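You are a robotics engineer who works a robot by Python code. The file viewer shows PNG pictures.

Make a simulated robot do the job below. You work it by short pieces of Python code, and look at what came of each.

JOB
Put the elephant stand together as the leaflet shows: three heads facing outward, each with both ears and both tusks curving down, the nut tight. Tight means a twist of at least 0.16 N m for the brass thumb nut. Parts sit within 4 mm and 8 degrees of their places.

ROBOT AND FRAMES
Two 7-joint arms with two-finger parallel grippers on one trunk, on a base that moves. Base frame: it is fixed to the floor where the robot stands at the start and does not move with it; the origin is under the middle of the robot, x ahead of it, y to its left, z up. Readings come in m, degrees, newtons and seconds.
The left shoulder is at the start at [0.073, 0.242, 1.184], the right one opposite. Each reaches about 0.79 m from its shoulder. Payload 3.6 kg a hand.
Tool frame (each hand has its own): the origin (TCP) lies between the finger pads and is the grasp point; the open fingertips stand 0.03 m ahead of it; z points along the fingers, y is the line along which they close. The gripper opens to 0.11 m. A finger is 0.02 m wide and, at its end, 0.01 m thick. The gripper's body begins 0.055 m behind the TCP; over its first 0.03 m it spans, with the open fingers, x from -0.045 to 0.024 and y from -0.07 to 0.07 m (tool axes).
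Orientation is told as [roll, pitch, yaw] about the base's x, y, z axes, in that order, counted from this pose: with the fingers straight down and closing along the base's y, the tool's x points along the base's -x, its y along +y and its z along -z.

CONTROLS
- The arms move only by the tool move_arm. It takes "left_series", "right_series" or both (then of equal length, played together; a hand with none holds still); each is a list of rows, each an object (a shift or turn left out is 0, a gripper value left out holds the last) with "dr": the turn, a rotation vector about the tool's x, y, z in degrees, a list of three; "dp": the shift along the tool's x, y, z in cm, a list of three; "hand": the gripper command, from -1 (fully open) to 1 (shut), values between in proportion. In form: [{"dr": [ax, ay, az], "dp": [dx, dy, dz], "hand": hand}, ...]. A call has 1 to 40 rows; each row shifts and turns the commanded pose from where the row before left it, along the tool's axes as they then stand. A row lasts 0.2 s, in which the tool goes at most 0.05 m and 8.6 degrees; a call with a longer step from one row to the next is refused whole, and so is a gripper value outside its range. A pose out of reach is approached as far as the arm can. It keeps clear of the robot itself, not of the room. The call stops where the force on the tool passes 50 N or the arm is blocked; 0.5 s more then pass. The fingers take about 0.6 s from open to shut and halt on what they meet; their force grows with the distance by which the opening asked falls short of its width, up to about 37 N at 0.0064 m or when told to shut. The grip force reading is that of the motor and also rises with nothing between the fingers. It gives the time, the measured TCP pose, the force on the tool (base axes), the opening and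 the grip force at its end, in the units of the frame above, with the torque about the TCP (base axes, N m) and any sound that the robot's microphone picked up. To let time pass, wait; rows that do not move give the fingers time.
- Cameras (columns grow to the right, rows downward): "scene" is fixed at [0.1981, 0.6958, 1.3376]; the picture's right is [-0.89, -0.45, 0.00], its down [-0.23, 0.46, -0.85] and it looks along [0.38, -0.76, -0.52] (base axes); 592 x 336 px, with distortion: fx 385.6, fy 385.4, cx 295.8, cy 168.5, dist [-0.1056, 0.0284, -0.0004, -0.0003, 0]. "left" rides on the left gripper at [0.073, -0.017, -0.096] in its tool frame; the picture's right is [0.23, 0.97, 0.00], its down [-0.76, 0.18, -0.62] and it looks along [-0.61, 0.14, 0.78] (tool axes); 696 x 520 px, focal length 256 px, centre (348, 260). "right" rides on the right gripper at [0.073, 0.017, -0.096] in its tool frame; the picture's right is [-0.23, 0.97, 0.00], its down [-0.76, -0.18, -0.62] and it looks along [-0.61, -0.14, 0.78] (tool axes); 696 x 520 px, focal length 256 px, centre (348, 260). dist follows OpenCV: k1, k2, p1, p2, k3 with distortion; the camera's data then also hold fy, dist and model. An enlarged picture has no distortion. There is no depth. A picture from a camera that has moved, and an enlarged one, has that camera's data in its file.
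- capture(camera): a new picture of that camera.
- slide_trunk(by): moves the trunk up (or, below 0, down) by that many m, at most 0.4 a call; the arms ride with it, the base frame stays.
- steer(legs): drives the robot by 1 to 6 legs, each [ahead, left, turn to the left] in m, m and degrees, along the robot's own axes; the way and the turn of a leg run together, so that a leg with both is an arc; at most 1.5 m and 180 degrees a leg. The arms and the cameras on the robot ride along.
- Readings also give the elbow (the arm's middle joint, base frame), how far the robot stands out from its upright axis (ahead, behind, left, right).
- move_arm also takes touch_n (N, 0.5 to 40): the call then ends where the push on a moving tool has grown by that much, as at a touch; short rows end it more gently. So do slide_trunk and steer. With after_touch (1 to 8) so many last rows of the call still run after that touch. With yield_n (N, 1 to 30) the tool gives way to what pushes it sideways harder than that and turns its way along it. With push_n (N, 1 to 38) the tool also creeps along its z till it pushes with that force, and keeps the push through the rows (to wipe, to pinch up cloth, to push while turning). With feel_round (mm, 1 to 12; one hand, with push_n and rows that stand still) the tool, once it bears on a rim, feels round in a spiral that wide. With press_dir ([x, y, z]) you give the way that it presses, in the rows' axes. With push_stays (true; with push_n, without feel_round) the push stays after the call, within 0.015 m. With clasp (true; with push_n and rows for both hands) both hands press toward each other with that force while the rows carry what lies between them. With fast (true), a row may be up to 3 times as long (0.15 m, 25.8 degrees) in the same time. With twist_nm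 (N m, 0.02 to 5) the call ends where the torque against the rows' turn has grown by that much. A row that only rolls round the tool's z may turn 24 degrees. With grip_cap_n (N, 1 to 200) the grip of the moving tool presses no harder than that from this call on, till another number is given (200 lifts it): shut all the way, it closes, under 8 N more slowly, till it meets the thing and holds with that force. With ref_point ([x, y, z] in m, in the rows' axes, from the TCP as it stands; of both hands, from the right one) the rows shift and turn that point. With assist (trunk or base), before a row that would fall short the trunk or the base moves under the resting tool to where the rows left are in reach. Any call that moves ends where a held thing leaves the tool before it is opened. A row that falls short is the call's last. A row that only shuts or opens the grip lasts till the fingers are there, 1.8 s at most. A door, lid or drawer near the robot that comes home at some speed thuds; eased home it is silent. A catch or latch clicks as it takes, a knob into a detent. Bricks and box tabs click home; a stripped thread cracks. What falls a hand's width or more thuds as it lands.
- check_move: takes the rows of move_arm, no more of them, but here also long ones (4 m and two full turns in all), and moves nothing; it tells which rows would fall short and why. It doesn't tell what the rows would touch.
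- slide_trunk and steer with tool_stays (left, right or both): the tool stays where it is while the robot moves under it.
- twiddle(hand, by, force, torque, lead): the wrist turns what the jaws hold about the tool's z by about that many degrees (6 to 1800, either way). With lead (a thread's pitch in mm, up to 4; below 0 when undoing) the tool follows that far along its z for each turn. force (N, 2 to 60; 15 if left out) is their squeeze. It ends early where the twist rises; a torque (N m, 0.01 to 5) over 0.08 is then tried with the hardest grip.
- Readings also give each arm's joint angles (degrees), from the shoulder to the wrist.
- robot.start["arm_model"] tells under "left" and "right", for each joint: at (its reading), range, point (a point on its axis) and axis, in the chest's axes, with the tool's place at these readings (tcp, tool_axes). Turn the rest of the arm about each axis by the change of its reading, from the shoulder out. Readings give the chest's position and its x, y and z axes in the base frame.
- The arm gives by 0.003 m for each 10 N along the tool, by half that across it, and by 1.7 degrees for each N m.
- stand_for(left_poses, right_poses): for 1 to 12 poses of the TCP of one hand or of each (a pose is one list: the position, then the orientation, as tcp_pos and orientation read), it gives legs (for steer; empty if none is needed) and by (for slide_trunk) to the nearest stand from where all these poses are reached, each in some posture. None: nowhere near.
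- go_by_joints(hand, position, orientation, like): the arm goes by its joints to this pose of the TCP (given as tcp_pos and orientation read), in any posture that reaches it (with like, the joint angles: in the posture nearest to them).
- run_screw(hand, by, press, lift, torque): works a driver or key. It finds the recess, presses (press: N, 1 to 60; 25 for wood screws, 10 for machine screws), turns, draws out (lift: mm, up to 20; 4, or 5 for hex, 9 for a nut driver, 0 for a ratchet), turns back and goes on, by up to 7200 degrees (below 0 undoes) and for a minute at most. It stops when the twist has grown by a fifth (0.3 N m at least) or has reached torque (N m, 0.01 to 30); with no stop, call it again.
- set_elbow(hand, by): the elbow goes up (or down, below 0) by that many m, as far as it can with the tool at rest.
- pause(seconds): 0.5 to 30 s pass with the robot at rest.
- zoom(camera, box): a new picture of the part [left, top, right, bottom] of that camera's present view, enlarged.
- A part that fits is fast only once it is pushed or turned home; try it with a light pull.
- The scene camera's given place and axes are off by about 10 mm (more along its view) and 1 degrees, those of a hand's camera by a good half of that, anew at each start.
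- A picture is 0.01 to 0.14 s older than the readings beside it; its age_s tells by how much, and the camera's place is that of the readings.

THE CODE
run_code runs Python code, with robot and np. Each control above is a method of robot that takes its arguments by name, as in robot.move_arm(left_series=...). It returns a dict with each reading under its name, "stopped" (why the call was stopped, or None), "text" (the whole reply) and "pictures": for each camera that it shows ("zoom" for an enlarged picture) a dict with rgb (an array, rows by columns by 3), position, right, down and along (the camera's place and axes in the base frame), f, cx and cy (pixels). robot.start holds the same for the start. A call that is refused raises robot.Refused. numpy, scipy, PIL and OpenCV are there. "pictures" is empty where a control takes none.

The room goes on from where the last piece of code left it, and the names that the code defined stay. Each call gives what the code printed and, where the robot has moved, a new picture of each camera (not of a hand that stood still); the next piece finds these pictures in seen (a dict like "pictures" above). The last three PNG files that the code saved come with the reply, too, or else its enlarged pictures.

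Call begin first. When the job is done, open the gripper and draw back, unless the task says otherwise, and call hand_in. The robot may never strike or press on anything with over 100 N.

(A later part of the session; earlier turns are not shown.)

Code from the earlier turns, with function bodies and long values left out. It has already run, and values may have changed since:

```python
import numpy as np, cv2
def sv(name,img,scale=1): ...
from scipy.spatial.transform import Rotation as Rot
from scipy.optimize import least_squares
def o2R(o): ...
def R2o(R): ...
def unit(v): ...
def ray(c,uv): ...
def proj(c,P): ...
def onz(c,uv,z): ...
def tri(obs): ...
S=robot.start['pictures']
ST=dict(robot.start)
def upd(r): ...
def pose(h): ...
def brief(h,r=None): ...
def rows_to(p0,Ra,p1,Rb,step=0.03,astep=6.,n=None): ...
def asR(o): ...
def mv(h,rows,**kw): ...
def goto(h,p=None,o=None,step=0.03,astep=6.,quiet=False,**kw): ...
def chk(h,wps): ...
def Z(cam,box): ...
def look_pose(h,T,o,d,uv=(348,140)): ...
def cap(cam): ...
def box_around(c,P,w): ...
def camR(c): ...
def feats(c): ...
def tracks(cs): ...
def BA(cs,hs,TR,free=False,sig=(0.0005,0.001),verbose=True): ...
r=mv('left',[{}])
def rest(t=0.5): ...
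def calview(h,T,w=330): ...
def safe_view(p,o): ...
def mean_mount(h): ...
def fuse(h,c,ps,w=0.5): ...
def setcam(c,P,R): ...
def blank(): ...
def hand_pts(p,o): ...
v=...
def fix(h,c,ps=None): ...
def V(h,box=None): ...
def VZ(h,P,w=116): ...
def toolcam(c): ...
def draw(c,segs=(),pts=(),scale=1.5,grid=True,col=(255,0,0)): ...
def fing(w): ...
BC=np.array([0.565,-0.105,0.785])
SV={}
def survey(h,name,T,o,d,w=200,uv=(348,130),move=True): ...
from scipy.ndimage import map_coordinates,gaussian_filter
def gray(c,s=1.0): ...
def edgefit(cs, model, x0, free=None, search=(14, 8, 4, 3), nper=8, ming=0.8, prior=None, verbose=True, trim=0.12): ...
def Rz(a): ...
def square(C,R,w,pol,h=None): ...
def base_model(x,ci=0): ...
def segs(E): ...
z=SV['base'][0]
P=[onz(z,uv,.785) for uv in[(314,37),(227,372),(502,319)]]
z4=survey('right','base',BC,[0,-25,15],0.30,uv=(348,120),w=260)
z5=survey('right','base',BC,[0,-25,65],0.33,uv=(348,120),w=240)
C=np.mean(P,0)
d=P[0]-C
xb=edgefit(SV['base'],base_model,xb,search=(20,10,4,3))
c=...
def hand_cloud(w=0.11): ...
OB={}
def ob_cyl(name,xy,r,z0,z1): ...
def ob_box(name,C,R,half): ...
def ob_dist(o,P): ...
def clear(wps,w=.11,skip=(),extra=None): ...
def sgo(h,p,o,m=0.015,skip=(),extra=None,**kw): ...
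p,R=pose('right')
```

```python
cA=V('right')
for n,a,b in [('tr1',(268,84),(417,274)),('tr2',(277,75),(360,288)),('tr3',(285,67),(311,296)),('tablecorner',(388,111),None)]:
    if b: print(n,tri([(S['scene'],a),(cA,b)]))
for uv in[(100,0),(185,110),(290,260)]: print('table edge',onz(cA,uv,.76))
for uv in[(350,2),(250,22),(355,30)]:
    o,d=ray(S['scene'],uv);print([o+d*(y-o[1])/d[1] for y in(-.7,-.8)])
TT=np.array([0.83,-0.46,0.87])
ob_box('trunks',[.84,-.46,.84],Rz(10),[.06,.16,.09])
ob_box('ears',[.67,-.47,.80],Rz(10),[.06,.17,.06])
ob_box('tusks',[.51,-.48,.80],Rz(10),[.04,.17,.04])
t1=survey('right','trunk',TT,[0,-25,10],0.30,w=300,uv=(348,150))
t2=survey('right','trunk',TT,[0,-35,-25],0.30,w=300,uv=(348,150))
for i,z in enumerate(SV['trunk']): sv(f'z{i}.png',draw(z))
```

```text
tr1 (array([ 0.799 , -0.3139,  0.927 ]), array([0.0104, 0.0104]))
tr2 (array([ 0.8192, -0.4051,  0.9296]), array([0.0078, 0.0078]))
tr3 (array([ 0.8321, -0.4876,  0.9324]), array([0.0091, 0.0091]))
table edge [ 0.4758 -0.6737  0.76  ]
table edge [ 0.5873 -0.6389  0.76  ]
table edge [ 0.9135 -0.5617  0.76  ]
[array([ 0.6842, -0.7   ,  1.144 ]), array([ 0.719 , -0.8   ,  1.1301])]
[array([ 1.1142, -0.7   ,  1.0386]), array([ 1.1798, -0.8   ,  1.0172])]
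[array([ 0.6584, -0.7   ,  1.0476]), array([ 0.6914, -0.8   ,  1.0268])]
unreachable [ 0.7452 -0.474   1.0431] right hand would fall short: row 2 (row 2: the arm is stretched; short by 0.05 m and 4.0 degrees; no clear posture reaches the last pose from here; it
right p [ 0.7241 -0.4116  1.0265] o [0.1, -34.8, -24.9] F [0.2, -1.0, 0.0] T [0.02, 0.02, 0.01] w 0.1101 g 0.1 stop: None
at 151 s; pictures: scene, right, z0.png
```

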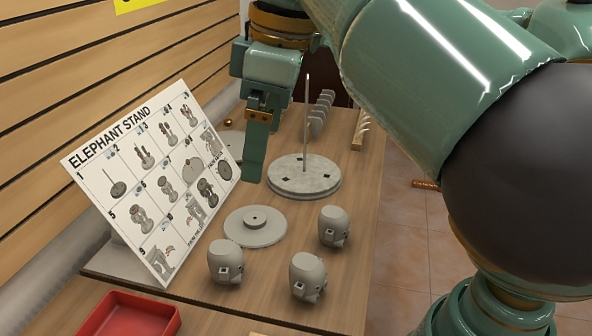

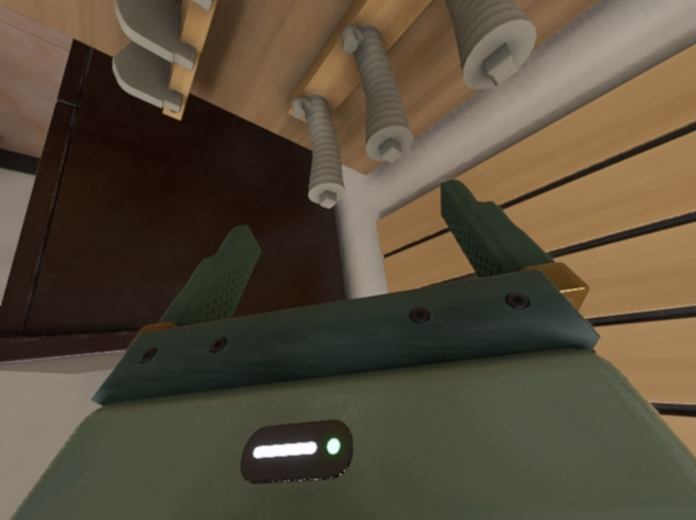

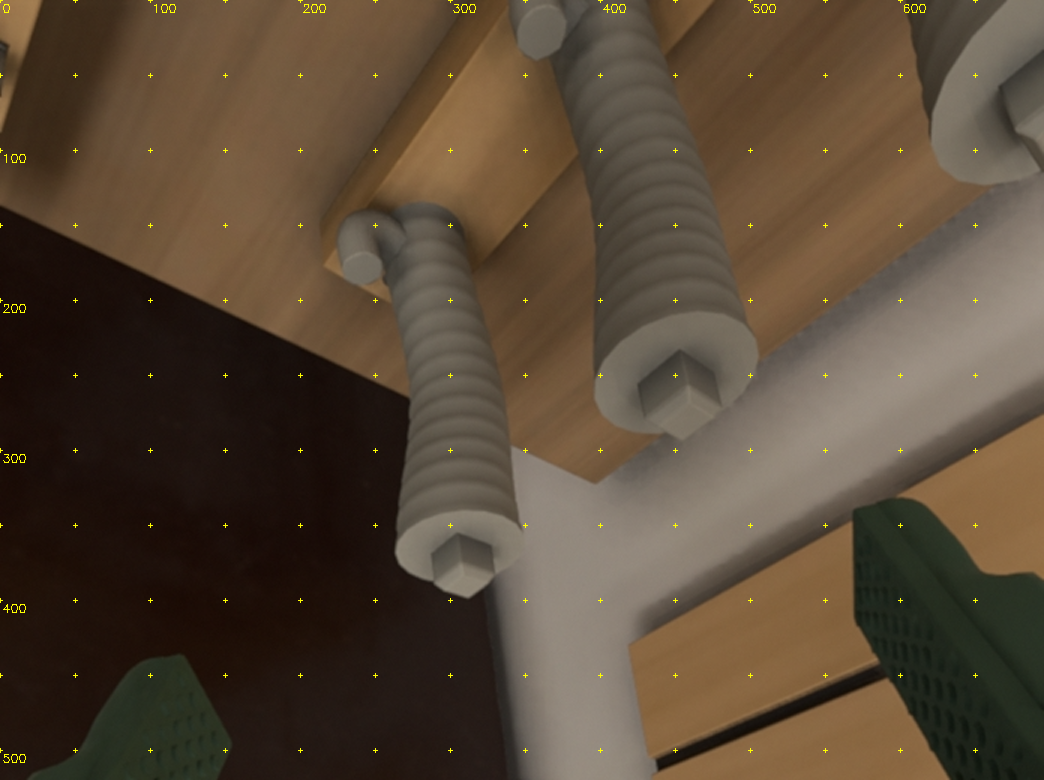

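```python
def survey(h,name,T,o,d,w=200,uv=(348,130),move=True,m=0.02):
    if move:
        try: sgo(h,look_pose(h,T,o,d,uv),o,m=m,quiet=True)
        except Exception as e: print('skip view',o,str(e)[:160]); return None
    rest(); c=V(h); z=V(h,box_around(c,T,w)); z['fullview']=c; SV.setdefault(name,[]).append(z); return z
cB=V('right')
for n,a,b in [('tr1',(417,274),(503,73)),('tr2',(360,288),(392,157)),('tr3',(311,296),(329,204))]: print(n,tri([(cA,a),(cB,b)]))
cL=fix('left',S['left'],(np.array(robot.start['left_tcp_pos']),o2R(robot.start['left_orientation'])))
for uv in[(0,103),(300,105),(560,107),(690,107)]: print('edge',onz(cL,uv,.76))
for uv in[(200,89),(420,90),(690,92)]: print('foot',onz(cL,uv,.02))
print('cab',tri([(cA,(0,297)),(cB,(0,350))]))
print(robot.stand_for(right_poses=[[0.83,-0.49,0.91,0,0,13],[0.83,-0.49,0.98,0,0,13],[0.8,-0.31,0.91,0,0,13]])['text'])
print(robot.stand_for(right_poses=[[0.83,-0.49,0.91,0,-15,13],[0.83,-0.49,0.98,0,-15,13],[0.8,-0.31,0.91,0,-15,13]])['text'])
print(robot.stand_for(right_poses=[[0.5,-0.113,0.91,0,-15,6],[0.6,-0.157,0.91,0,-15,126],[0.587,-0.048,0.91,0,-15,-114]])['text'])
sgo('right',[0.55,-0.42,1.08],[0,0,0])
z=Z('scene',[330,0,592,336]);sv('z0.png',z['rgb'],1.5)
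```

```text
tr1 (array([ 0.793 , -0.3159,  0.921 ]), array([0.0024, 0.0024]))
tr2 (array([ 0.8131, -0.4054,  0.9241]), array([0.0002, 0.0002]))
tr3 (array([ 0.8231, -0.4871,  0.9289]), array([0.0012, 0.0012]))
edge [ 0.4434 -0.5487  0.76  ]
edge [ 0.3435 -0.1022  0.76  ]
edge [0.2577 0.2827 0.76  ]
edge [0.2139 0.4732 0.76  ]
foot [ 0.4883 -0.5913  0.02  ]
foot [0.3   0.244 0.02 ]
foot [0.0724 1.2643 0.02  ]
cab (array([ 0.6418, -0.7194,  1.0368]), array([0.0026, 0.0026]))
legs: [[0.225, -0.225, 0.0], [0.0, 0.0, 15.0]]
by: 0.0
legs: [[0.225, -0.15, 0.0]]
by: -0.1
legs: [[0.075, 0.0, 0.0]]
by: -0.1
right p [ 0.5521 -0.4206  1.0809] o [-0.1, -0.2, -0.1] F [0.1, -0.1, 0.1] T [-0.05, -0.04, -0.01] w 0.1101 g 0.1 stop: None
at 153 s; pictures: scene, right, z0.png
```

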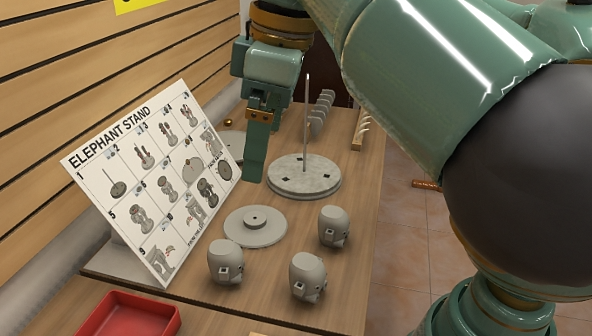

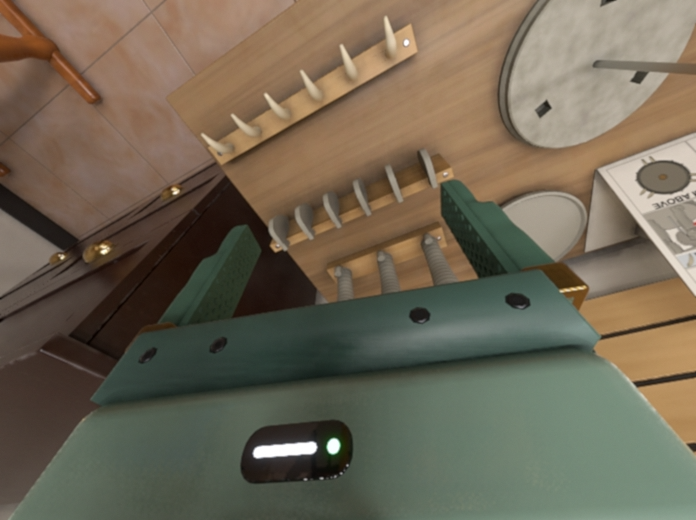

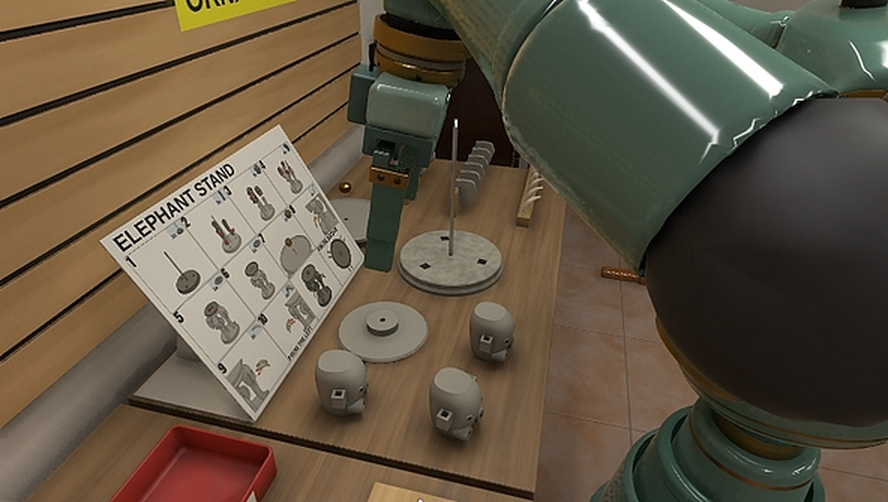

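```python
TA=12.6
ob_box('table',Rz(TA)@[.313+.3,0.3,.73],Rz(TA),[.3,1.06,.03])
ob_box('trunks',[.81,-.403,.845],Rz(TA),[.05,.125,.085])
ob_box('cab',np.array([.6418,-.7194,.52])+Rz(TA)@[.22,-.5,0],Rz(TA),[.25,.5,.52])
ob_box('wall',Rz(TA)@[1.05,0,1],Rz(TA),[.1,2,1])
for i,xy in enumerate([(.405,.10),(.393,.25),(.55,.28)]): ob_cyl(f'head{i}',xy,.05,.76,.855)
sgo('left',[0.27,0.25,1.0],[0,-20,10])
r=upd(robot.set_elbow(hand='left',by=-0.2));print(r['left_elbow'],r['left_joint angles'],r['stopped'])
P=np.array([0.40,-0.22,1.08]);y=unit(S['scene']['position']-(P+[0,0,.08]));x=unit(np.cross(y,[0,0,-1]));Rv=np.stack([x,y,np.cross(x,y)],1);print(R2o(Rv))
sgo('right',P,Rv)
rest()
c=cap('scene');u,v=proj(c,P+Rv@[0,0,-.1]);z=Z('scene',[u-110,max(v-62,0),u+110,max(v-62,0)+124])
p,R=pose('right')
G=[[p+R@[x,0,zz] for x in(-.1,.12)] for zz in(0,-.055,-.085,-.12,-.15,-.19)]+[[p+R@[x,0,zz] for zz in(.03,-.2)] for x in(-.05,0,.05,.1)]
sv('z0.png',draw(z,G,scale=2,grid=False))
```

```text
Traceback (most recent call last):
  File "code21", line 8, in <module>
    sgo('left',[0.27,0.25,1.0],[0,-20,10])
    ~~~^^^^^^^^^^^^^^^^^^^^^^^^^^^^^^^^^^^
  File "code18", line 41, in sgo
    if 'every row' not in t: raise Exception('reach: '+t)
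                             ^^^^^^^^^^^^^^^^^^^^^^^^^^^^
Exception: reach: left hand would fall short: row 2, 3 (row 2: joint 4 at its end (1 is at the shoulder); short by 0.048 m and 3.0 degrees; the last pose is in reach with the trunk moved by 0.2 m; with assist the robot looks for a place from which the rows are in reach)
at 153 s; pictures: scene
```

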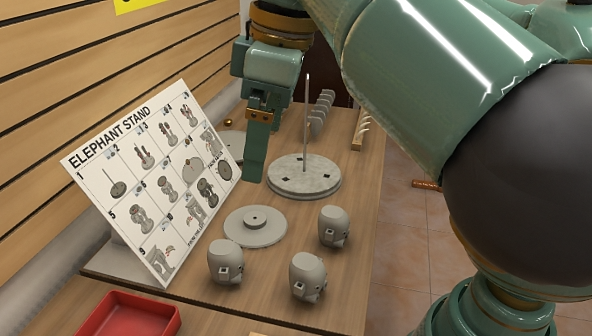

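```python
AM=robot.start['arm_model']
def chest(): return np.array(ST['chest position']),np.array(ST['chest axes']).T
def fk(h,q,ch=None,allp=False):
    m=AM[h];R=np.eye(3);t=np.zeros(3);pts=[];axs=[]
    for i in range(7):
        a=np.array(m['axis'][i]);a=a/np.linalg.norm(a);p=np.array(m['point'][i]);pts.append(R@p+t);axs.append(R@a)
        Ri=cv2.Rodrigues(a*np.radians(q[i]-m['at'][i]))[0];t=t+R@(p-Ri@p);R=R@Ri
    cp,cR=ch or chest()
    P=cp+cR@(R@np.array(m['tcp'])+t);RR=cR@R@np.array(m['tool_axes']).T
    return (P,RR,cp+np.array(pts)@cR.T,np.array(axs)@cR.T) if allp else (P,RR)
for h in('left','right'):
    P,RR,pts,_=fk(h,ST[h+'_joint angles'],allp=True);print(P-pose(h)[0],R2o(RR),ST[h+'_orientation'],pts[3],ST[h+'_elbow'])
for p,o in [([.30,.25,.98],[0,0,10]),([.28,.3,.95],[0,0,10]),([.36,.2,1.02],[0,-20,0]),([.3,.2,.95],[0,0,0])]:
    print(p,chk('left',[(p,o)])[:120],clear([pose('left'),(p,o)]))
```

```text
[-0.0014  0.0004  0.0009] [-0.025  -9.7501 20.0818] [0.0, -9.6, 20.0] [0.1567 0.5328 1.2646] [0.155, 0.536, 1.2658]
[-0.0006  0.0008 -0.0008] [-0.2819 -0.2291 -0.0642] [-0.1, -0.2, -0.1] [ 0.2749 -0.4801  1.2075] [0.2754, -0.4813, 1.2081]
[0.3, 0.25, 0.98] left hand would fall short: row 3 (row 3: joint 4 at its end (1 is at the shoulder); short by 0.045 m and 2.0 degrees; t {'head1': 0.103, 'head0': 0.119, 'table': 0.19, 'head2': 0.21}
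[0.28, 0.3, 0.95] left hand would fall short: row 3 (row 3: joint 4 at its end (1 is at the shoulder); short by 0.066 m and 3.0 degrees; t {'head1': 0.078, 'head0': 0.139, 'table': 0.16, 'head2': 0.203}
[0.36, 0.2, 1.02] left hand would fall short: row 3 (row 3: joint 4 at its end (1 is at the shoulder); short by 0.048 m and 5.0 degrees; t {'head1': 0.133, 'head0': 0.134, 'head2': 0.185, 'table': 0.228}
[0.3, 0.2, 0.95] left hand would fall short: row 3 (row 3: joint 4 at its end (1 is at the shoulder); short by 0.064 m and 5.0 degrees; t {'head1': 0.073, 'head0': 0.083, 'table': 0.16, 'head2': 0.201}
at 153 s; pictures: scene
```

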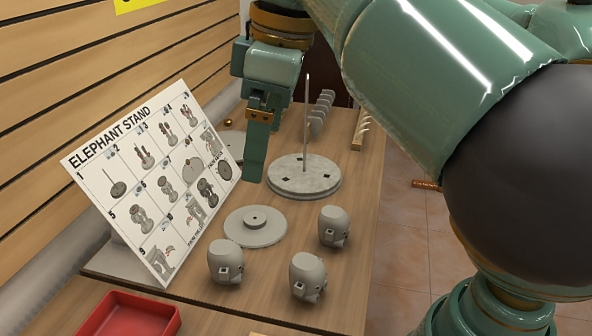

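```python
sgo('right',[0.42,-0.28,1.1],[0,0,0])
T=np.array([0.40,-0.28,1.2])
o=[-85,0,0];p=look_pose('left',T,o,0.42,(348,110));print(p,chk('left',[(p,o)]))
sgo('left',p,o)
rest();c=V('left');z=V('left',box_around(c,T,300))
p,R=pose('right')
G=[[p+R@[x,0,zz] for x in(-.1,.12)] for zz in(0,-.055,-.085,-.12,-.15,-.19)]+[[p+R@[x,0,zz] for zz in(.03,-.2)] for x in(-.05,0,.05,.1)]
sv('z0.png',draw(z,G,scale=1.5,grid=False))
```

```text
right p [ 0.4195 -0.2787  1.0973] o [-0.4, -0.2, -0.3] F [-0.9, 0.3, -0.7] T [0.03, -0.01, -0.01] w 0.1101 g 0.0 stop: None
[0.4144 0.0383 1.2243] every row is in reach
left p [0.4103 0.0374 1.2223] o [-84.9, 0.1, -0.2] F [0.4, 0.0, -0.5] T [0.0, -0.03, -0.02] w 0.1102 g 0.1 stop: None
at 159 s; pictures: scene, right, left, z0.png
```

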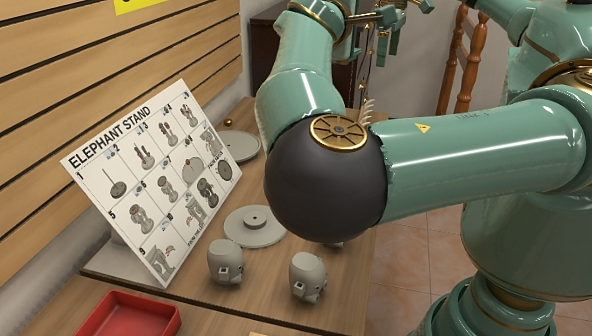

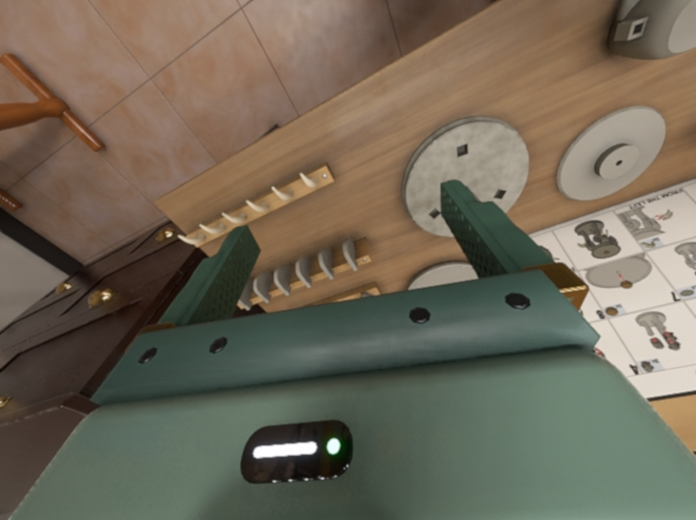

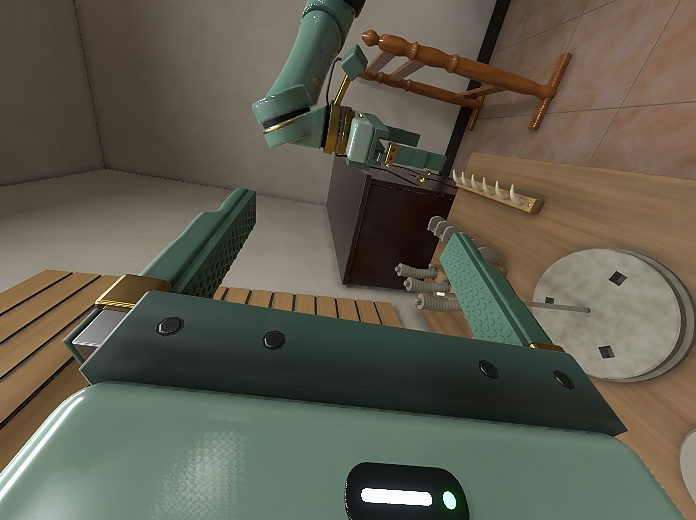

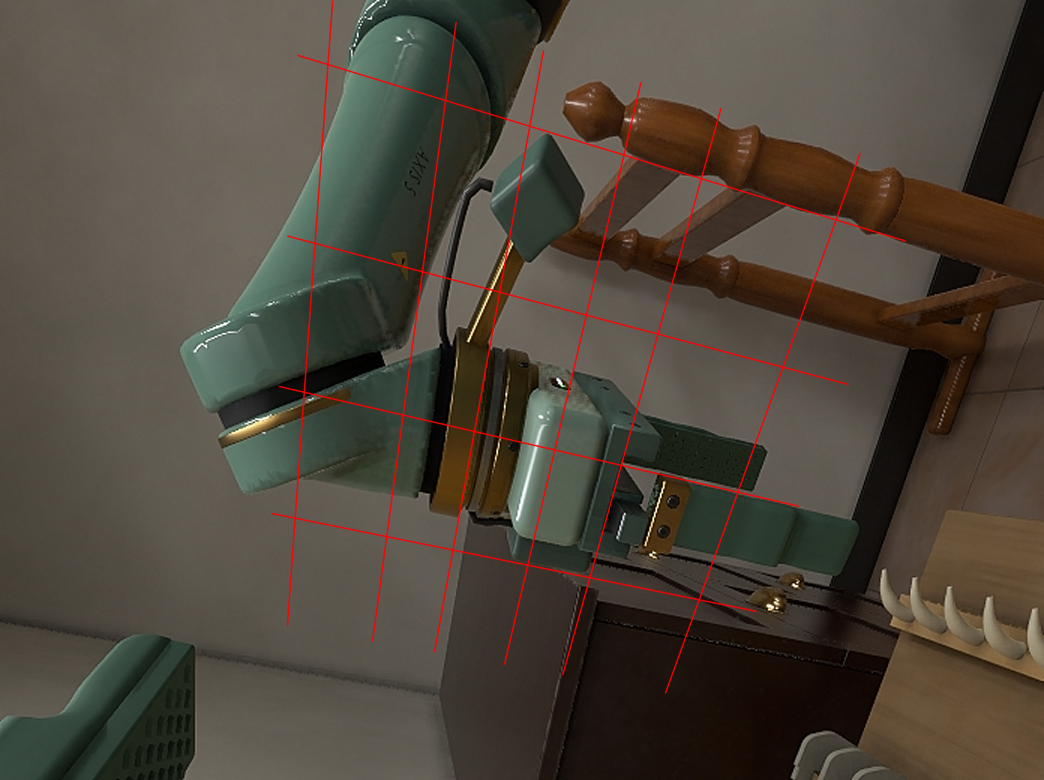

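```python
def hand_cloud(w=0.11):
    P=[]
    def bx(x0,x1,y0,y1,z0,z1,s=0.01):
        g=[np.linspace(a,b,max(2,int(np.ceil((b-a)/s))+1)) for a,b in((x0,x1),(y0,y1),(z0,z1))]
        G=np.stack(np.meshgrid(*g,indexing='ij'),-1); m=np.ones(G.shape[:3],bool); m[1:-1,1:-1,1:-1]=False
        P.append(G[m])
    for sg in(1,-1):
        a,b=sorted((sg*w/2,sg*(w/2+.01))); bx(-.01,.01,a,b,0.012,.03,.004)
        a,b=sorted((sg*w/2,sg*(w/2+.015))); bx(-.0115,.0115,a,b,-.055,0.012,.005)
    bx(-.024,.024,-.07,.07,-.10,-.055,.006); bx(-.047,-.024,-.045,.045,-.10,-.055,.006)
    bx(.055,.10,-.045,.045,-.135,-.088,.007); bx(.03,.06,-.025,.025,-.135,-.115,.007)
    for zz in np.arange(-.24,-.099,.01):
        r=.038 if zz>-.145 else .05;a=np.arange(0,6.28,.2);P.append(np.c_[r*np.cos(a),r*np.sin(a),zz+0*a])
    return np.vstack(P)
for uv in[(482,160),(463,215),(465,250),(475,283),(455,290),(433,310),(410,335)]:
    o_,d=ray(S['scene'],uv); print(uv,o_+d*(0-o_[1])/d[1])
print(ST['left_elbow'],ST['left_joint angles'],ST['right_elbow'],ST['right_joint angles'])
o=[0,55,0];p=np.array([.33,.05,1.0]);print(chk('left',[([.41,.04,1.15],[0,0,0]),(p,o)]))
print(chk('left',[([.41,.04,1.1],[0,0,0]),([.38,.05,1.0],[0,35,0])]))
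```

```text
(482, 160) [0.1615 0.     0.9877]
(463, 215) [0.1672 0.     0.8566]
(465, 250) [0.1431 0.     0.7698]
(475, 283) [0.1015 0.     0.6866]
(455, 290) [0.1366 0.     0.6469]
(433, 310) [0.1697 0.     0.5579]
(410, 335) [0.206  0.     0.4342]
[0.2768, 0.4828, 1.1926] [99.9, 54.4, -80.0, 121.7, -32.8, 30.5, -155.4] [0.2406, -0.5023, 1.2341] [115.6, 61.2, -90.0, 117.3, 147.2, -123.7, 100.6]
every row is in reach
every row is in reach
at 159 s; pictures: scene
```

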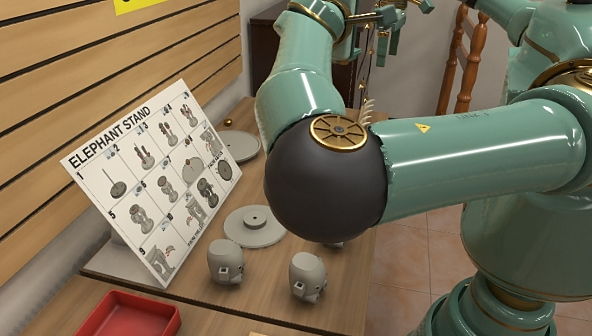

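```python
cR=fix('right',S['right'],(np.array(robot.start['right_tcp_pos']),o2R(robot.start['right_orientation'])))
print('rack foot',onz(cR,(140,150),0.02),onz(cR,(60,62),0.02))
sgo('left',[0.40,0.25,1.15],[0,-10,0])
sgo('right',[0.42,-0.32,1.13],[0,-5,0])
def rpose(): return np.array(ST['robot x, y, heading'],float)
def drive_uv(u,v,hd=TA,**kw):
    x,y,h=rpose();W=Rz(TA)@[u,v,0];d=Rz(-h)@(W-[x,y,0])
    legs=[[float(d[0]),float(d[1]),0.0]]
    if abs(hd-h)>0.7: legs.append([0,0,float(hd-h)])
    r=upd(robot.steer(legs=legs,**kw));x,y,h=rpose()
    print('robot',x,y,h,'uv',(Rz(-TA)@[x,y,0])[:2],r['stopped'],ST['stands out']);return r
r=drive_uv(0.06,-0.2)
print(r['text'])
```

```text
rack foot [ 0.3923 -1.3953  0.02  ] [ 0.059  -1.4608  0.02  ]
left p [0.4017 0.248  1.1511] o [0.0, -10.4, 0.2] F [-0.1, -0.2, 0.6] T [-0.01, 0.0, -0.03] w 0.1102 g 0.0 stop: None
right p [ 0.4221 -0.3206  1.1304] o [0.1, -5.0, 0.1] F [0.6, 0.5, -0.1] T [0.01, 0.02, -0.02] w 0.1101 g 0.0 stop: None
robot 0.0991 -0.1793 12.2 uv [ 0.0576 -0.1966] None [0.461, 0.319, 0.559, 0.585]
clock: 164.6
left_tcp_pos: [0.4407, 0.1514, 1.1513]
left_orientation: [0.0, -10.3, 12.2]
left_wrist_force: [0.8, 0.2, -0.5]
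left_wrist_torque: [-0.02, -0.01, 0.0]
left_gripper_width: 0.1102
left_grasp_force: 0.1
left_joint angles: [149.3, 56.7, -117.0, 124.0, -99.9, 102.5, -150.6]
left_elbow: [0.1976, 0.3452, 1.3244]
right_tcp_pos: [0.5797, -0.3993, 1.1325]
right_orientation: [0.2, -4.9, 12.5]
right_wrist_force: [-0.6, -0.4, -0.4]
right_wrist_torque: [0.02, -0.03, 0.01]
right_gripper_width: 0.1101
right_grasp_force: 0.0
right_joint angles: [119.8, 67.2, -87.9, 116.2, 149.2, -128.1, 96.1]
right_elbow: [0.4182, -0.6385, 1.237]
trunk travel left (down, up): [-0.298, 0.465]
robot x, y, heading: [0.0991, -0.1793, 12.2]
stands out: [0.461, 0.319, 0.559, 0.585]
chest position: [0.1538, -0.1648, 1.1852]
chest axes: [[0.9662, 0.2096, -0.1499], [-0.2119, 0.9773, 0.0006], [0.1467, 0.0312, 0.9887]]
at 165 s; pictures: scene, right, left
```

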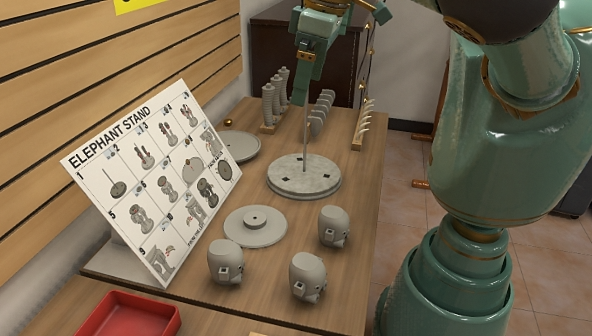

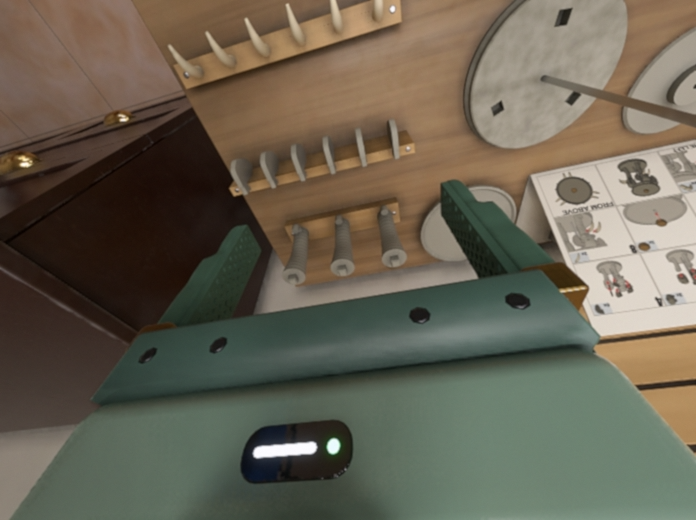

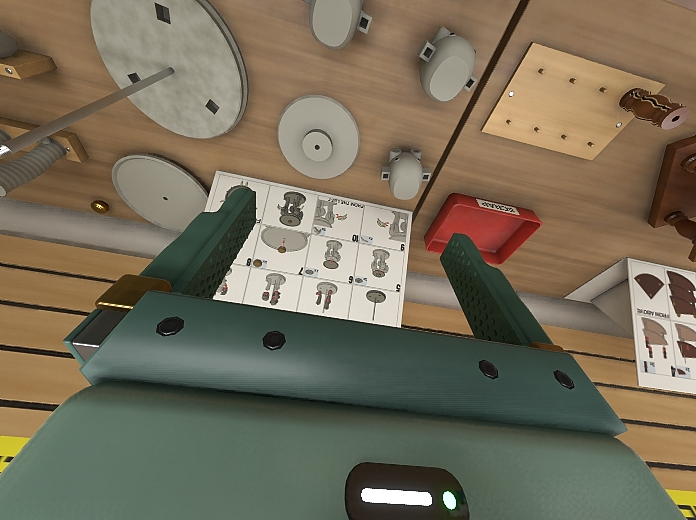

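```python
r=drive_uv(0.10,-0.2)
rest()
for h in('left','right'):
    z=VZ(h,xb[:3],260); print(h,edgefit([z],base_model,xb,free=[0,1,3]))
TP=[np.array(p) for p in([0.795,-0.316,0.92],[0.8131,-0.4054,0.92],[0.828,-0.49,0.92])]
def HOLE(k): return xb[:3]+Rz(xb[3]+120*k)@[xb[4],0,0]
for pitch in(0,-12):
  for i in range(3):
    print(pitch,i,chk('right',[(TP[i]+[0,0,.1],[0,pitch,TA]),(TP[i]-[0,0,.02],[0,pitch,TA])])[:150])
  for k,yaws in((0,[6]),(1,[70,126]),(2,[-50,-114])):
    wp=[([.6,-.3,1.1],[0,pitch,TA])]+[(HOLE(k)+[0,0,.32],[0,pitch,y]) for y in yaws]+[(HOLE(k)+[0,0,.11],[0,pitch,yaws[-1]])]
    print('hole',k,chk('right',wp)[:260])
blank()
```

```text
robot 0.1436 -0.1694 12.4 uv [ 0.1032 -0.1966] None [0.462, 0.321, 0.559, 0.585]
edgefit n 55 med 0.08 p90 0.23
left [   0.5609   -0.1057    0.7859 -173.6792    0.0637    0.0163]
edgefit n 64 med 0.23 p90 0.31
right [   0.5611   -0.1071    0.7859 -173.6415    0.0637    0.0163]
0 0 every row is in reach
0 1 every row is in reach
0 2 every row is in reach
hole 0 every row is in reach
hole 1 every row is in reach
hole 2 right hand would fall short: row 7, 8, 9, 10, 11, 12 (row 7: joint 5, 7 at its end (1 is at the shoulder); short by 0.001 m and 6.0 degrees; another posture of the arm reaches the last pose; with assist the robot looks for a place from which the rows are in re
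-12 0 every row is in reach
-12 1 every row is in reach
-12 2 every row is in reach
hole 0 every row is in reach
hole 1 every row is in reach
hole 2 right hand would fall short: row 7, 8, 9, 10, 11, 12 (row 7: joint 5, 7 at its end (1 is at the shoulder); short by 0.001 m and 14.0 degrees; another posture of the arm reaches the last pose; with assist the robot looks for a place from which the rows are in r
at 167 s; pictures: scene, right, left, blank.png
```

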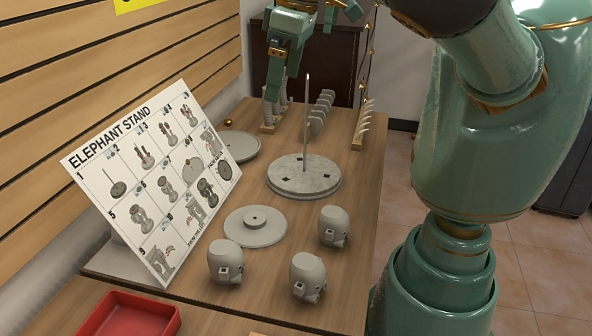

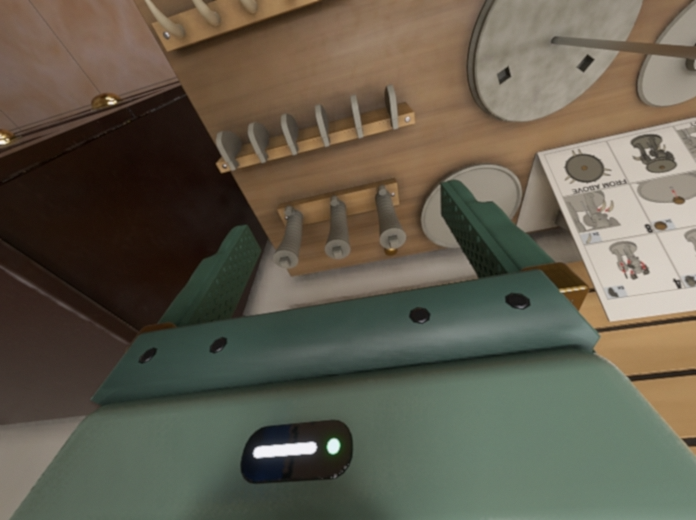

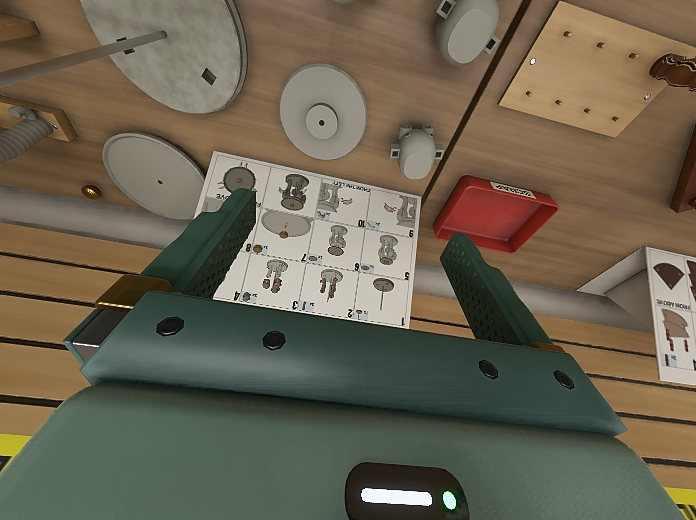

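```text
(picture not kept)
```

```python
SV['trunk']=[]
TT=TP[1]
for o,d in(([0,-8,TA],.24),([0,-35,TA-30],.25),([0,-35,TA+40],.25)):
    z=survey('right','trunk',TT,o,d,w=360,uv=(348,135))
    if z is not None:
        z['sub']=[V('right',box_around(z['fullview'],P,116)) for P in TP]
for i,z in enumerate(SV['trunk']):
    im=np.hstack([s['rgb'][60:460,148:548] for s in z['sub']]);sv(f'z{i}.png',im)
```

```text
at 173 s; pictures: scene, right, z0.png, z1.png, z2.png
```

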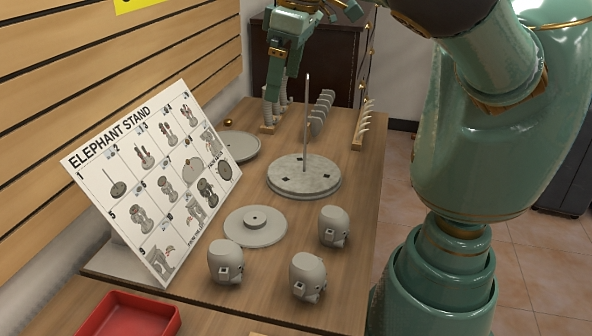

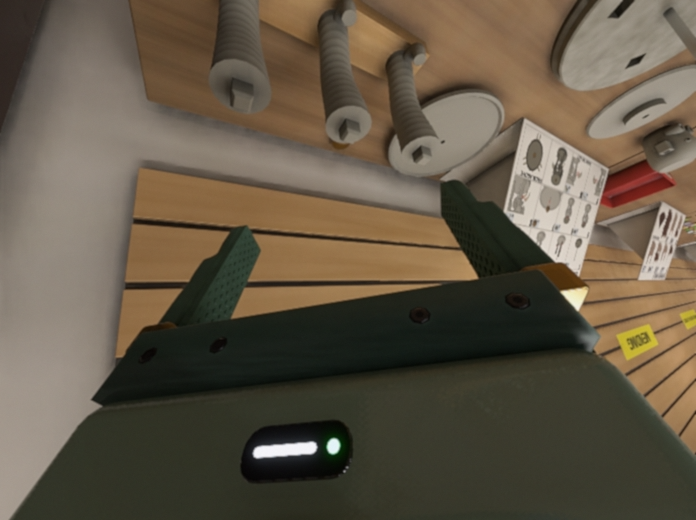

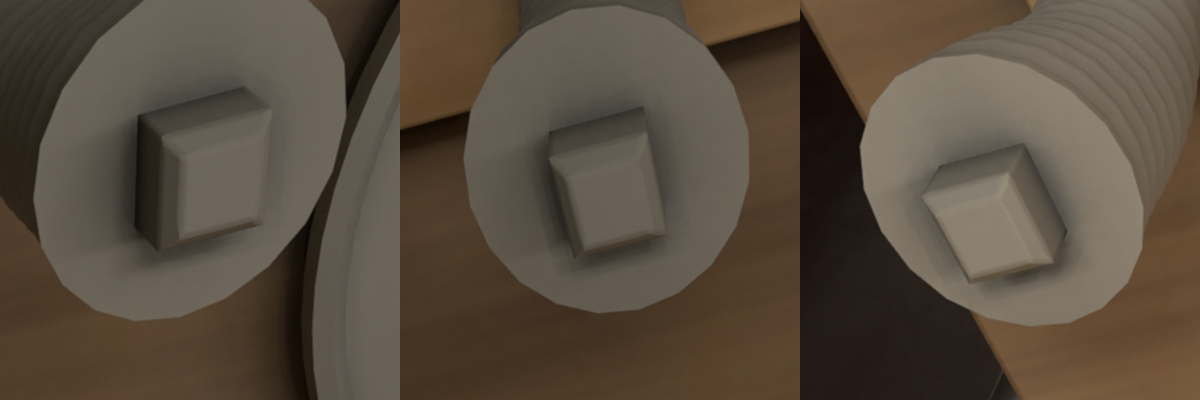

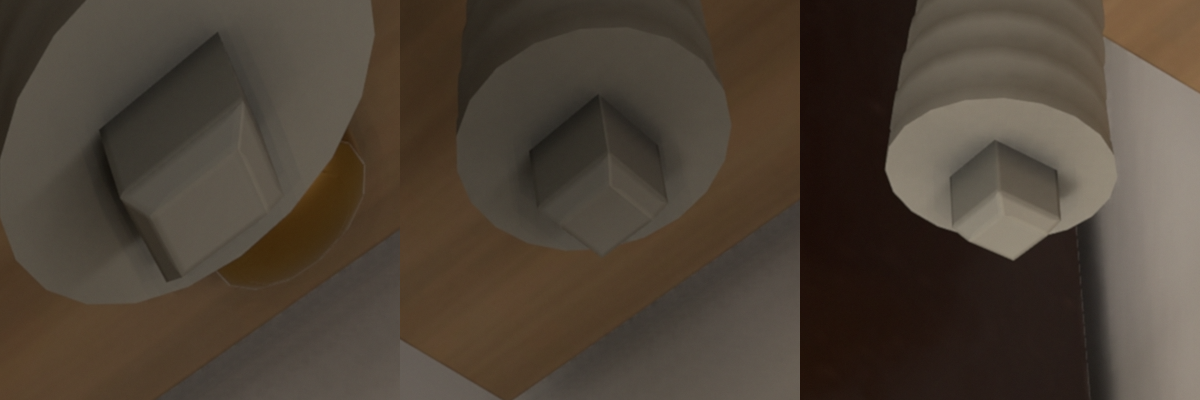

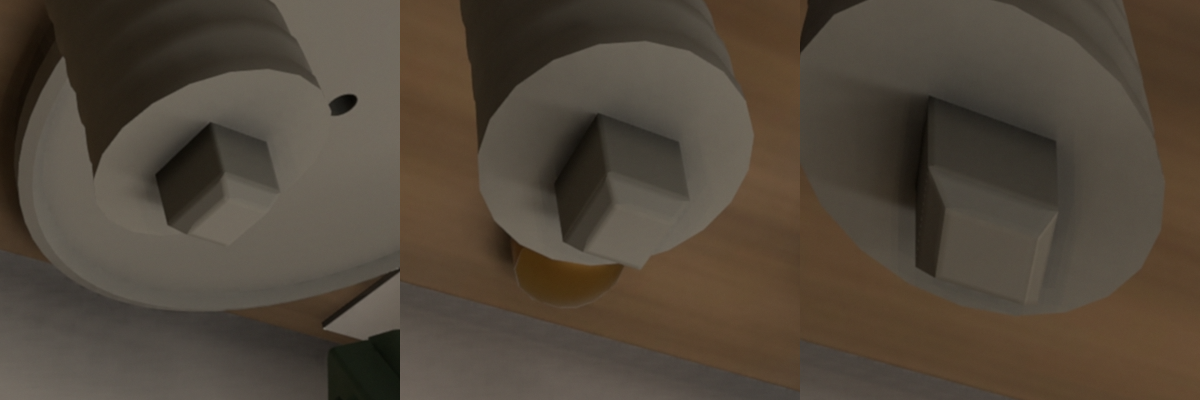

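```python
def circle(C,R,r,pol,n=24,a0=0,a1=360):
    a=np.radians(np.linspace(a0,a1,n+1));q=[C+R@np.array([r*np.cos(t),r*np.sin(t),0]) for t in a]
    return [(q[i],q[i+1],C,pol) for i in range(n)]
def facing(E,cam,R=None):
    return [e for e in E if ((e[0]+e[1])/2-e[2])@(cam-(e[0]+e[1])/2)>0]
def ttop_model(cs):
    vis={}
    def m(x,ci):
        R=Rz(x[3]);C=x[:3];cam=cs[ci]['position']
        E=circle(C,R,x[4],-1,20);Q=square(C,R,x[5],1)
        if ci not in vis: vis[ci]=[i for i,e in enumerate(Q) if ((e[0]+e[1])/2-C)@(cam-(e[0]+e[1])/2)>1e-4]
        for i in vis[ci]:
            A,B=Q[i][:2]; E+=[(A,(A+B)/2,C,1),((A+B)/2,B,C,1)]
        return E
    return m
def uvm(i,u,v): return (u-400*i+148,v+60)
print(tri([(SV['trunk'][0]['sub'][1],uvm(1,643,107)),(SV['trunk'][1]['sub'][1],uvm(1,599,96)),(SV['trunk'][2]['sub'][1],uvm(1,680,141))]))
print(tri([(SV['trunk'][0]['sub'][1],uvm(1,550,131)),(SV['trunk'][1]['sub'][1],uvm(1,531,151)),(SV['trunk'][2]['sub'][1],uvm(1,599,114))]))
print('pegtop',tri([(SV['trunk'][0]['sub'][1],uvm(1,640,161)),(SV['trunk'][1]['sub'][1],uvm(1,609,185)),(SV['trunk'][2]['sub'][1],uvm(1,679,213))]))
XT=[]
for i,(a,b) in enumerate([((139,116),(244,87)),((550,131),(643,107)),((940,166),(1025,144))]):
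    cs=[z['sub'][i] for z in SV['trunk']]
    A=onz(cs[0],uvm(i,*a),.9125);B=onz(cs[0],uvm(i,*b),.9125)
    C=(A+B)/2+Rz(TA)@[.007,0,0]
    x=edgefit(cs,ttop_model(cs),[*C,TA,.021,.014],nper=3,ming=.4,search=(24,14,6,4));print(x);XT.append(x)
    sv(f'z{i}.png',np.hstack([draw(c,segs(ttop_model(cs)(x,j)),scale=1,grid=False)[60:460,148:548] for j,c in enumerate(cs)]))
```

```text
(array([ 0.8024, -0.3985,  0.9139]), array([0.0007, 0.0003, 0.0005]))
(array([ 0.8054, -0.4118,  0.9138]), array([0.0006, 0.0005, 0.0004]))
pegtop (array([ 0.8046, -0.3997,  0.927 ]), array([0.001 , 0.0001, 0.001 ]))
edgefit n 180 med 1.22 p90 4.39
[ 0.7919 -0.3164  0.9123 12.6757  0.0209  0.014 ]
edgefit n 208 med 1.68 p90 3.26
[ 0.8106 -0.4035  0.9136 12.4969  0.0209  0.0137]
edgefit n 206 med 1.81 p90 3.29
[ 0.8299 -0.4908  0.9139 12.344   0.0209  0.0137]
at 173 s; pictures: z0.png, z1.png, z2.png
```

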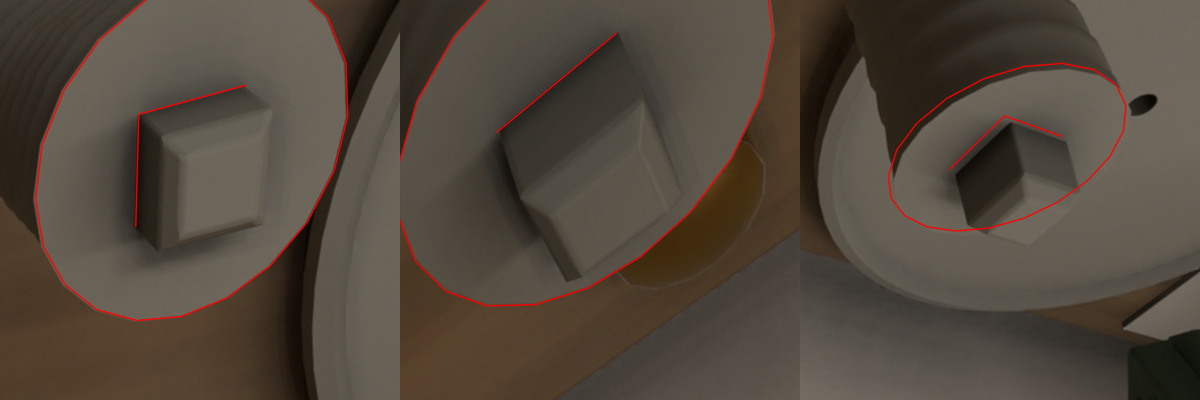

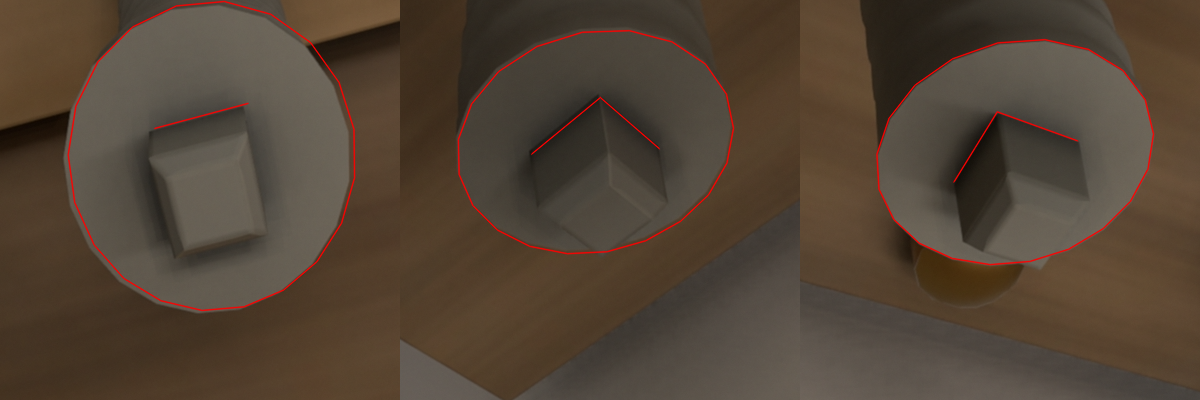

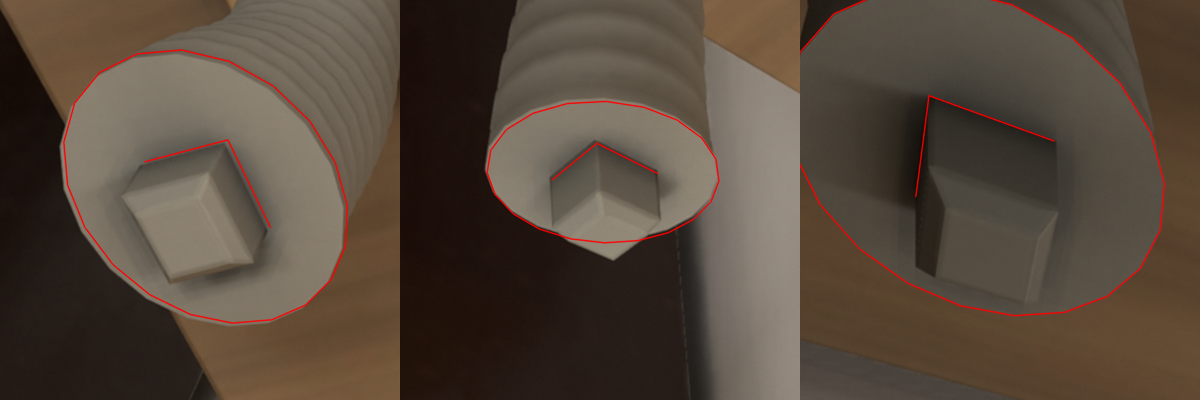

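```python
def hv(w): return float(np.clip(1-w/0.055,-1,1))
def grip(h,w,n=2,**kw):
    r=mv(h,[{'hand':hv(w)}]+[{}]*n,**kw); brief(h); return r
def fine(h,p,o,tol=0.0009,atol=0.3,**kw):
    # settle on a target using the mean of the TCP reading and the camera's reading
    p=np.array(p,float);R=asR(o)
    for i in range(3):
        rest();pf,Rf=V(h)['tcp'];e=p-pf;rv=Rot.from_matrix(Rf.T@R).as_rotvec()
        if np.linalg.norm(e)<tol and np.degrees(np.linalg.norm(rv))<atol: break
        mv(h,rows_to(pf,Rf,p,R,.01,3),**kw)
    print('fine err mm',e*1000,'deg',np.degrees(rv).round(2));return pf,Rf
def rel(h,d,step=0.01,rw=None,quiet=False,**kw):
    p,R=pose(h);R2=R if rw is None else Rot.from_rotvec(np.radians(rw)).as_matrix()@R
    r=mv(h,rows_to(p,R,p+np.array(d,float),R2,step,3),**kw)
    if not quiet: brief(h)
    return r
def extra_text(r):
    return [l for l in r['text'].split('\n') if not l.startswith(('left_','right_','clock','trunk travel','robot x','stands','chest'))]
TRK=[np.r_[x[:2],.9135] for x in XT]
OG=[0,-12,12.5]
sgo('right',TRK[1]+[-.05,0,.12],OG)
grip('right',.062)
G=TRK[0]+[0,0,-.008]
sgo('right',G+[0,0,.08],OG)
fine('right',G+[0,0,.045],OG)
r=rel('right',[0,0,-.045],touch_n=6)
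rest();z=V('right',[230,150,470,330]);sv('z0.png',draw(z,segs(circle(TRK[0],np.eye(3),.021,0))))
```

```text
right p [ 0.7597 -0.4052  1.0334] o [-0.4, -12.0, 12.7] F [-0.1, 0.1, 0.0] T [0.01, 0.01, -0.02] w 0.1101 g 0.1 stop: None
right p [ 0.76   -0.4052  1.0336] o [-0.3, -11.9, 12.7] F [-0.3, -0.3, -0.1] T [-0.03, 0.01, 0.01] w 0.062 g 0.1 stop: None
right p [ 0.7918 -0.3147  0.9863] o [0.3, -11.8, 12.5] F [0.0, 0.2, -0.1] T [0.02, 0.01, 0.02] w 0.062 g 0.0 stop: None
fine err mm [-0.2928  0.6681  0.1552] deg [-0.07 -0.04  0.05]
right p [ 0.7925 -0.3161  0.9056] o [-0.1, -12.0, 12.6] F [-0.7, 1.6, -0.1] T [-0.02, -0.02, -0.01] w 0.062 g 0.0 stop: None
at 182 s; pictures: scene, right, z0.png
```

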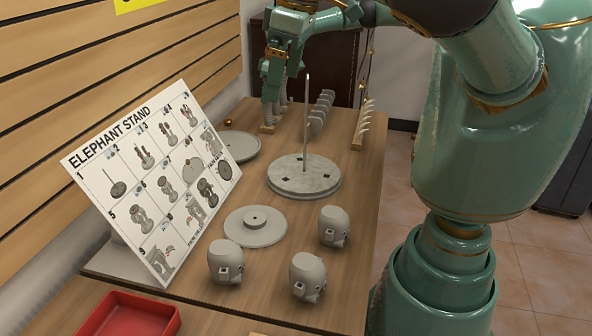

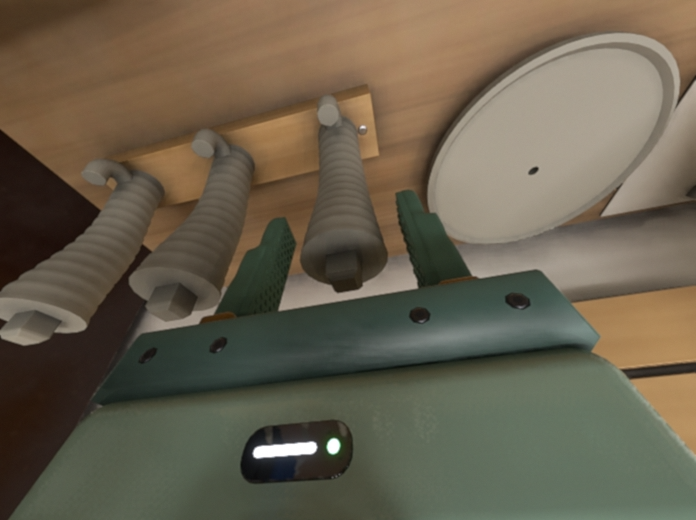

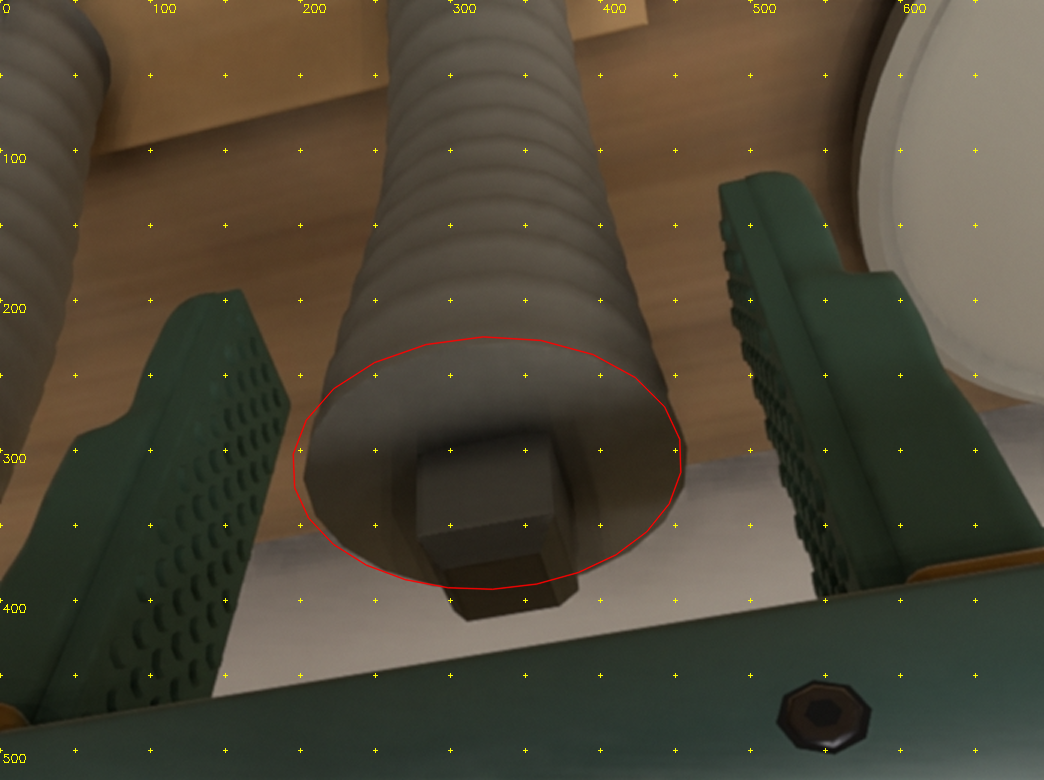

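```python
BX=[250,80,430,300]
pre=V('right',BX)
grip('right',0)
rest();g1=V('right',BX);GP=g1['tcp'];print(GP[0],R2o(GP[1]),ST['right_wrist_force'])
r=rel('right',[0,0,.008],step=.002,touch_n=15);print(extra_text(r))
r=rel('right',[0,0,.03],step=.004,touch_n=15);print(extra_text(r))
rest(1);brief('right');g2=V('right',BX)
sv('z0.png',np.hstack([c['rgb'][:,150:550] for c in(pre,g1,g2)]))
```

```text
right p [ 0.792  -0.3166  0.9041] o [0.0, -11.8, 12.1] F [-0.2, -0.3, 0.5] T [0.0, 0.03, 0.0] w 0.0406 g 36.4 stop: None
[ 0.7923 -0.3168  0.9037] [ -0.0935 -11.8749  12.1636] [0.3, -0.4, 0.5]
right p [ 0.7917 -0.3181  0.9132] o [0.0, -11.9, 12.1] F [0.4, 0.1, -0.7] T [-0.01, -0.04, 0.0] w 0.0406 g 37.2 stop: None
["right joints allow a turn about the tool's z of: [110.0, -230.0]"]
right p [ 0.7928 -0.3164  0.9433] o [0.0, -11.9, 12.1] F [0.4, 1.2, -1.3] T [-0.01, 0.05, 0.0] w 0.0406 g 37.3 stop: None
["right joints allow a turn about the tool's z of: [110.0, -240.0]"]
right p [ 0.7929 -0.3163  0.9432] o [0.0, -11.9, 12.1] F [0.1, -0.6, -1.7] T [0.01, -0.02, 0.0] w 0.0406 g 36.5 stop: None
at 187 s; pictures: scene, right, z0.png
```

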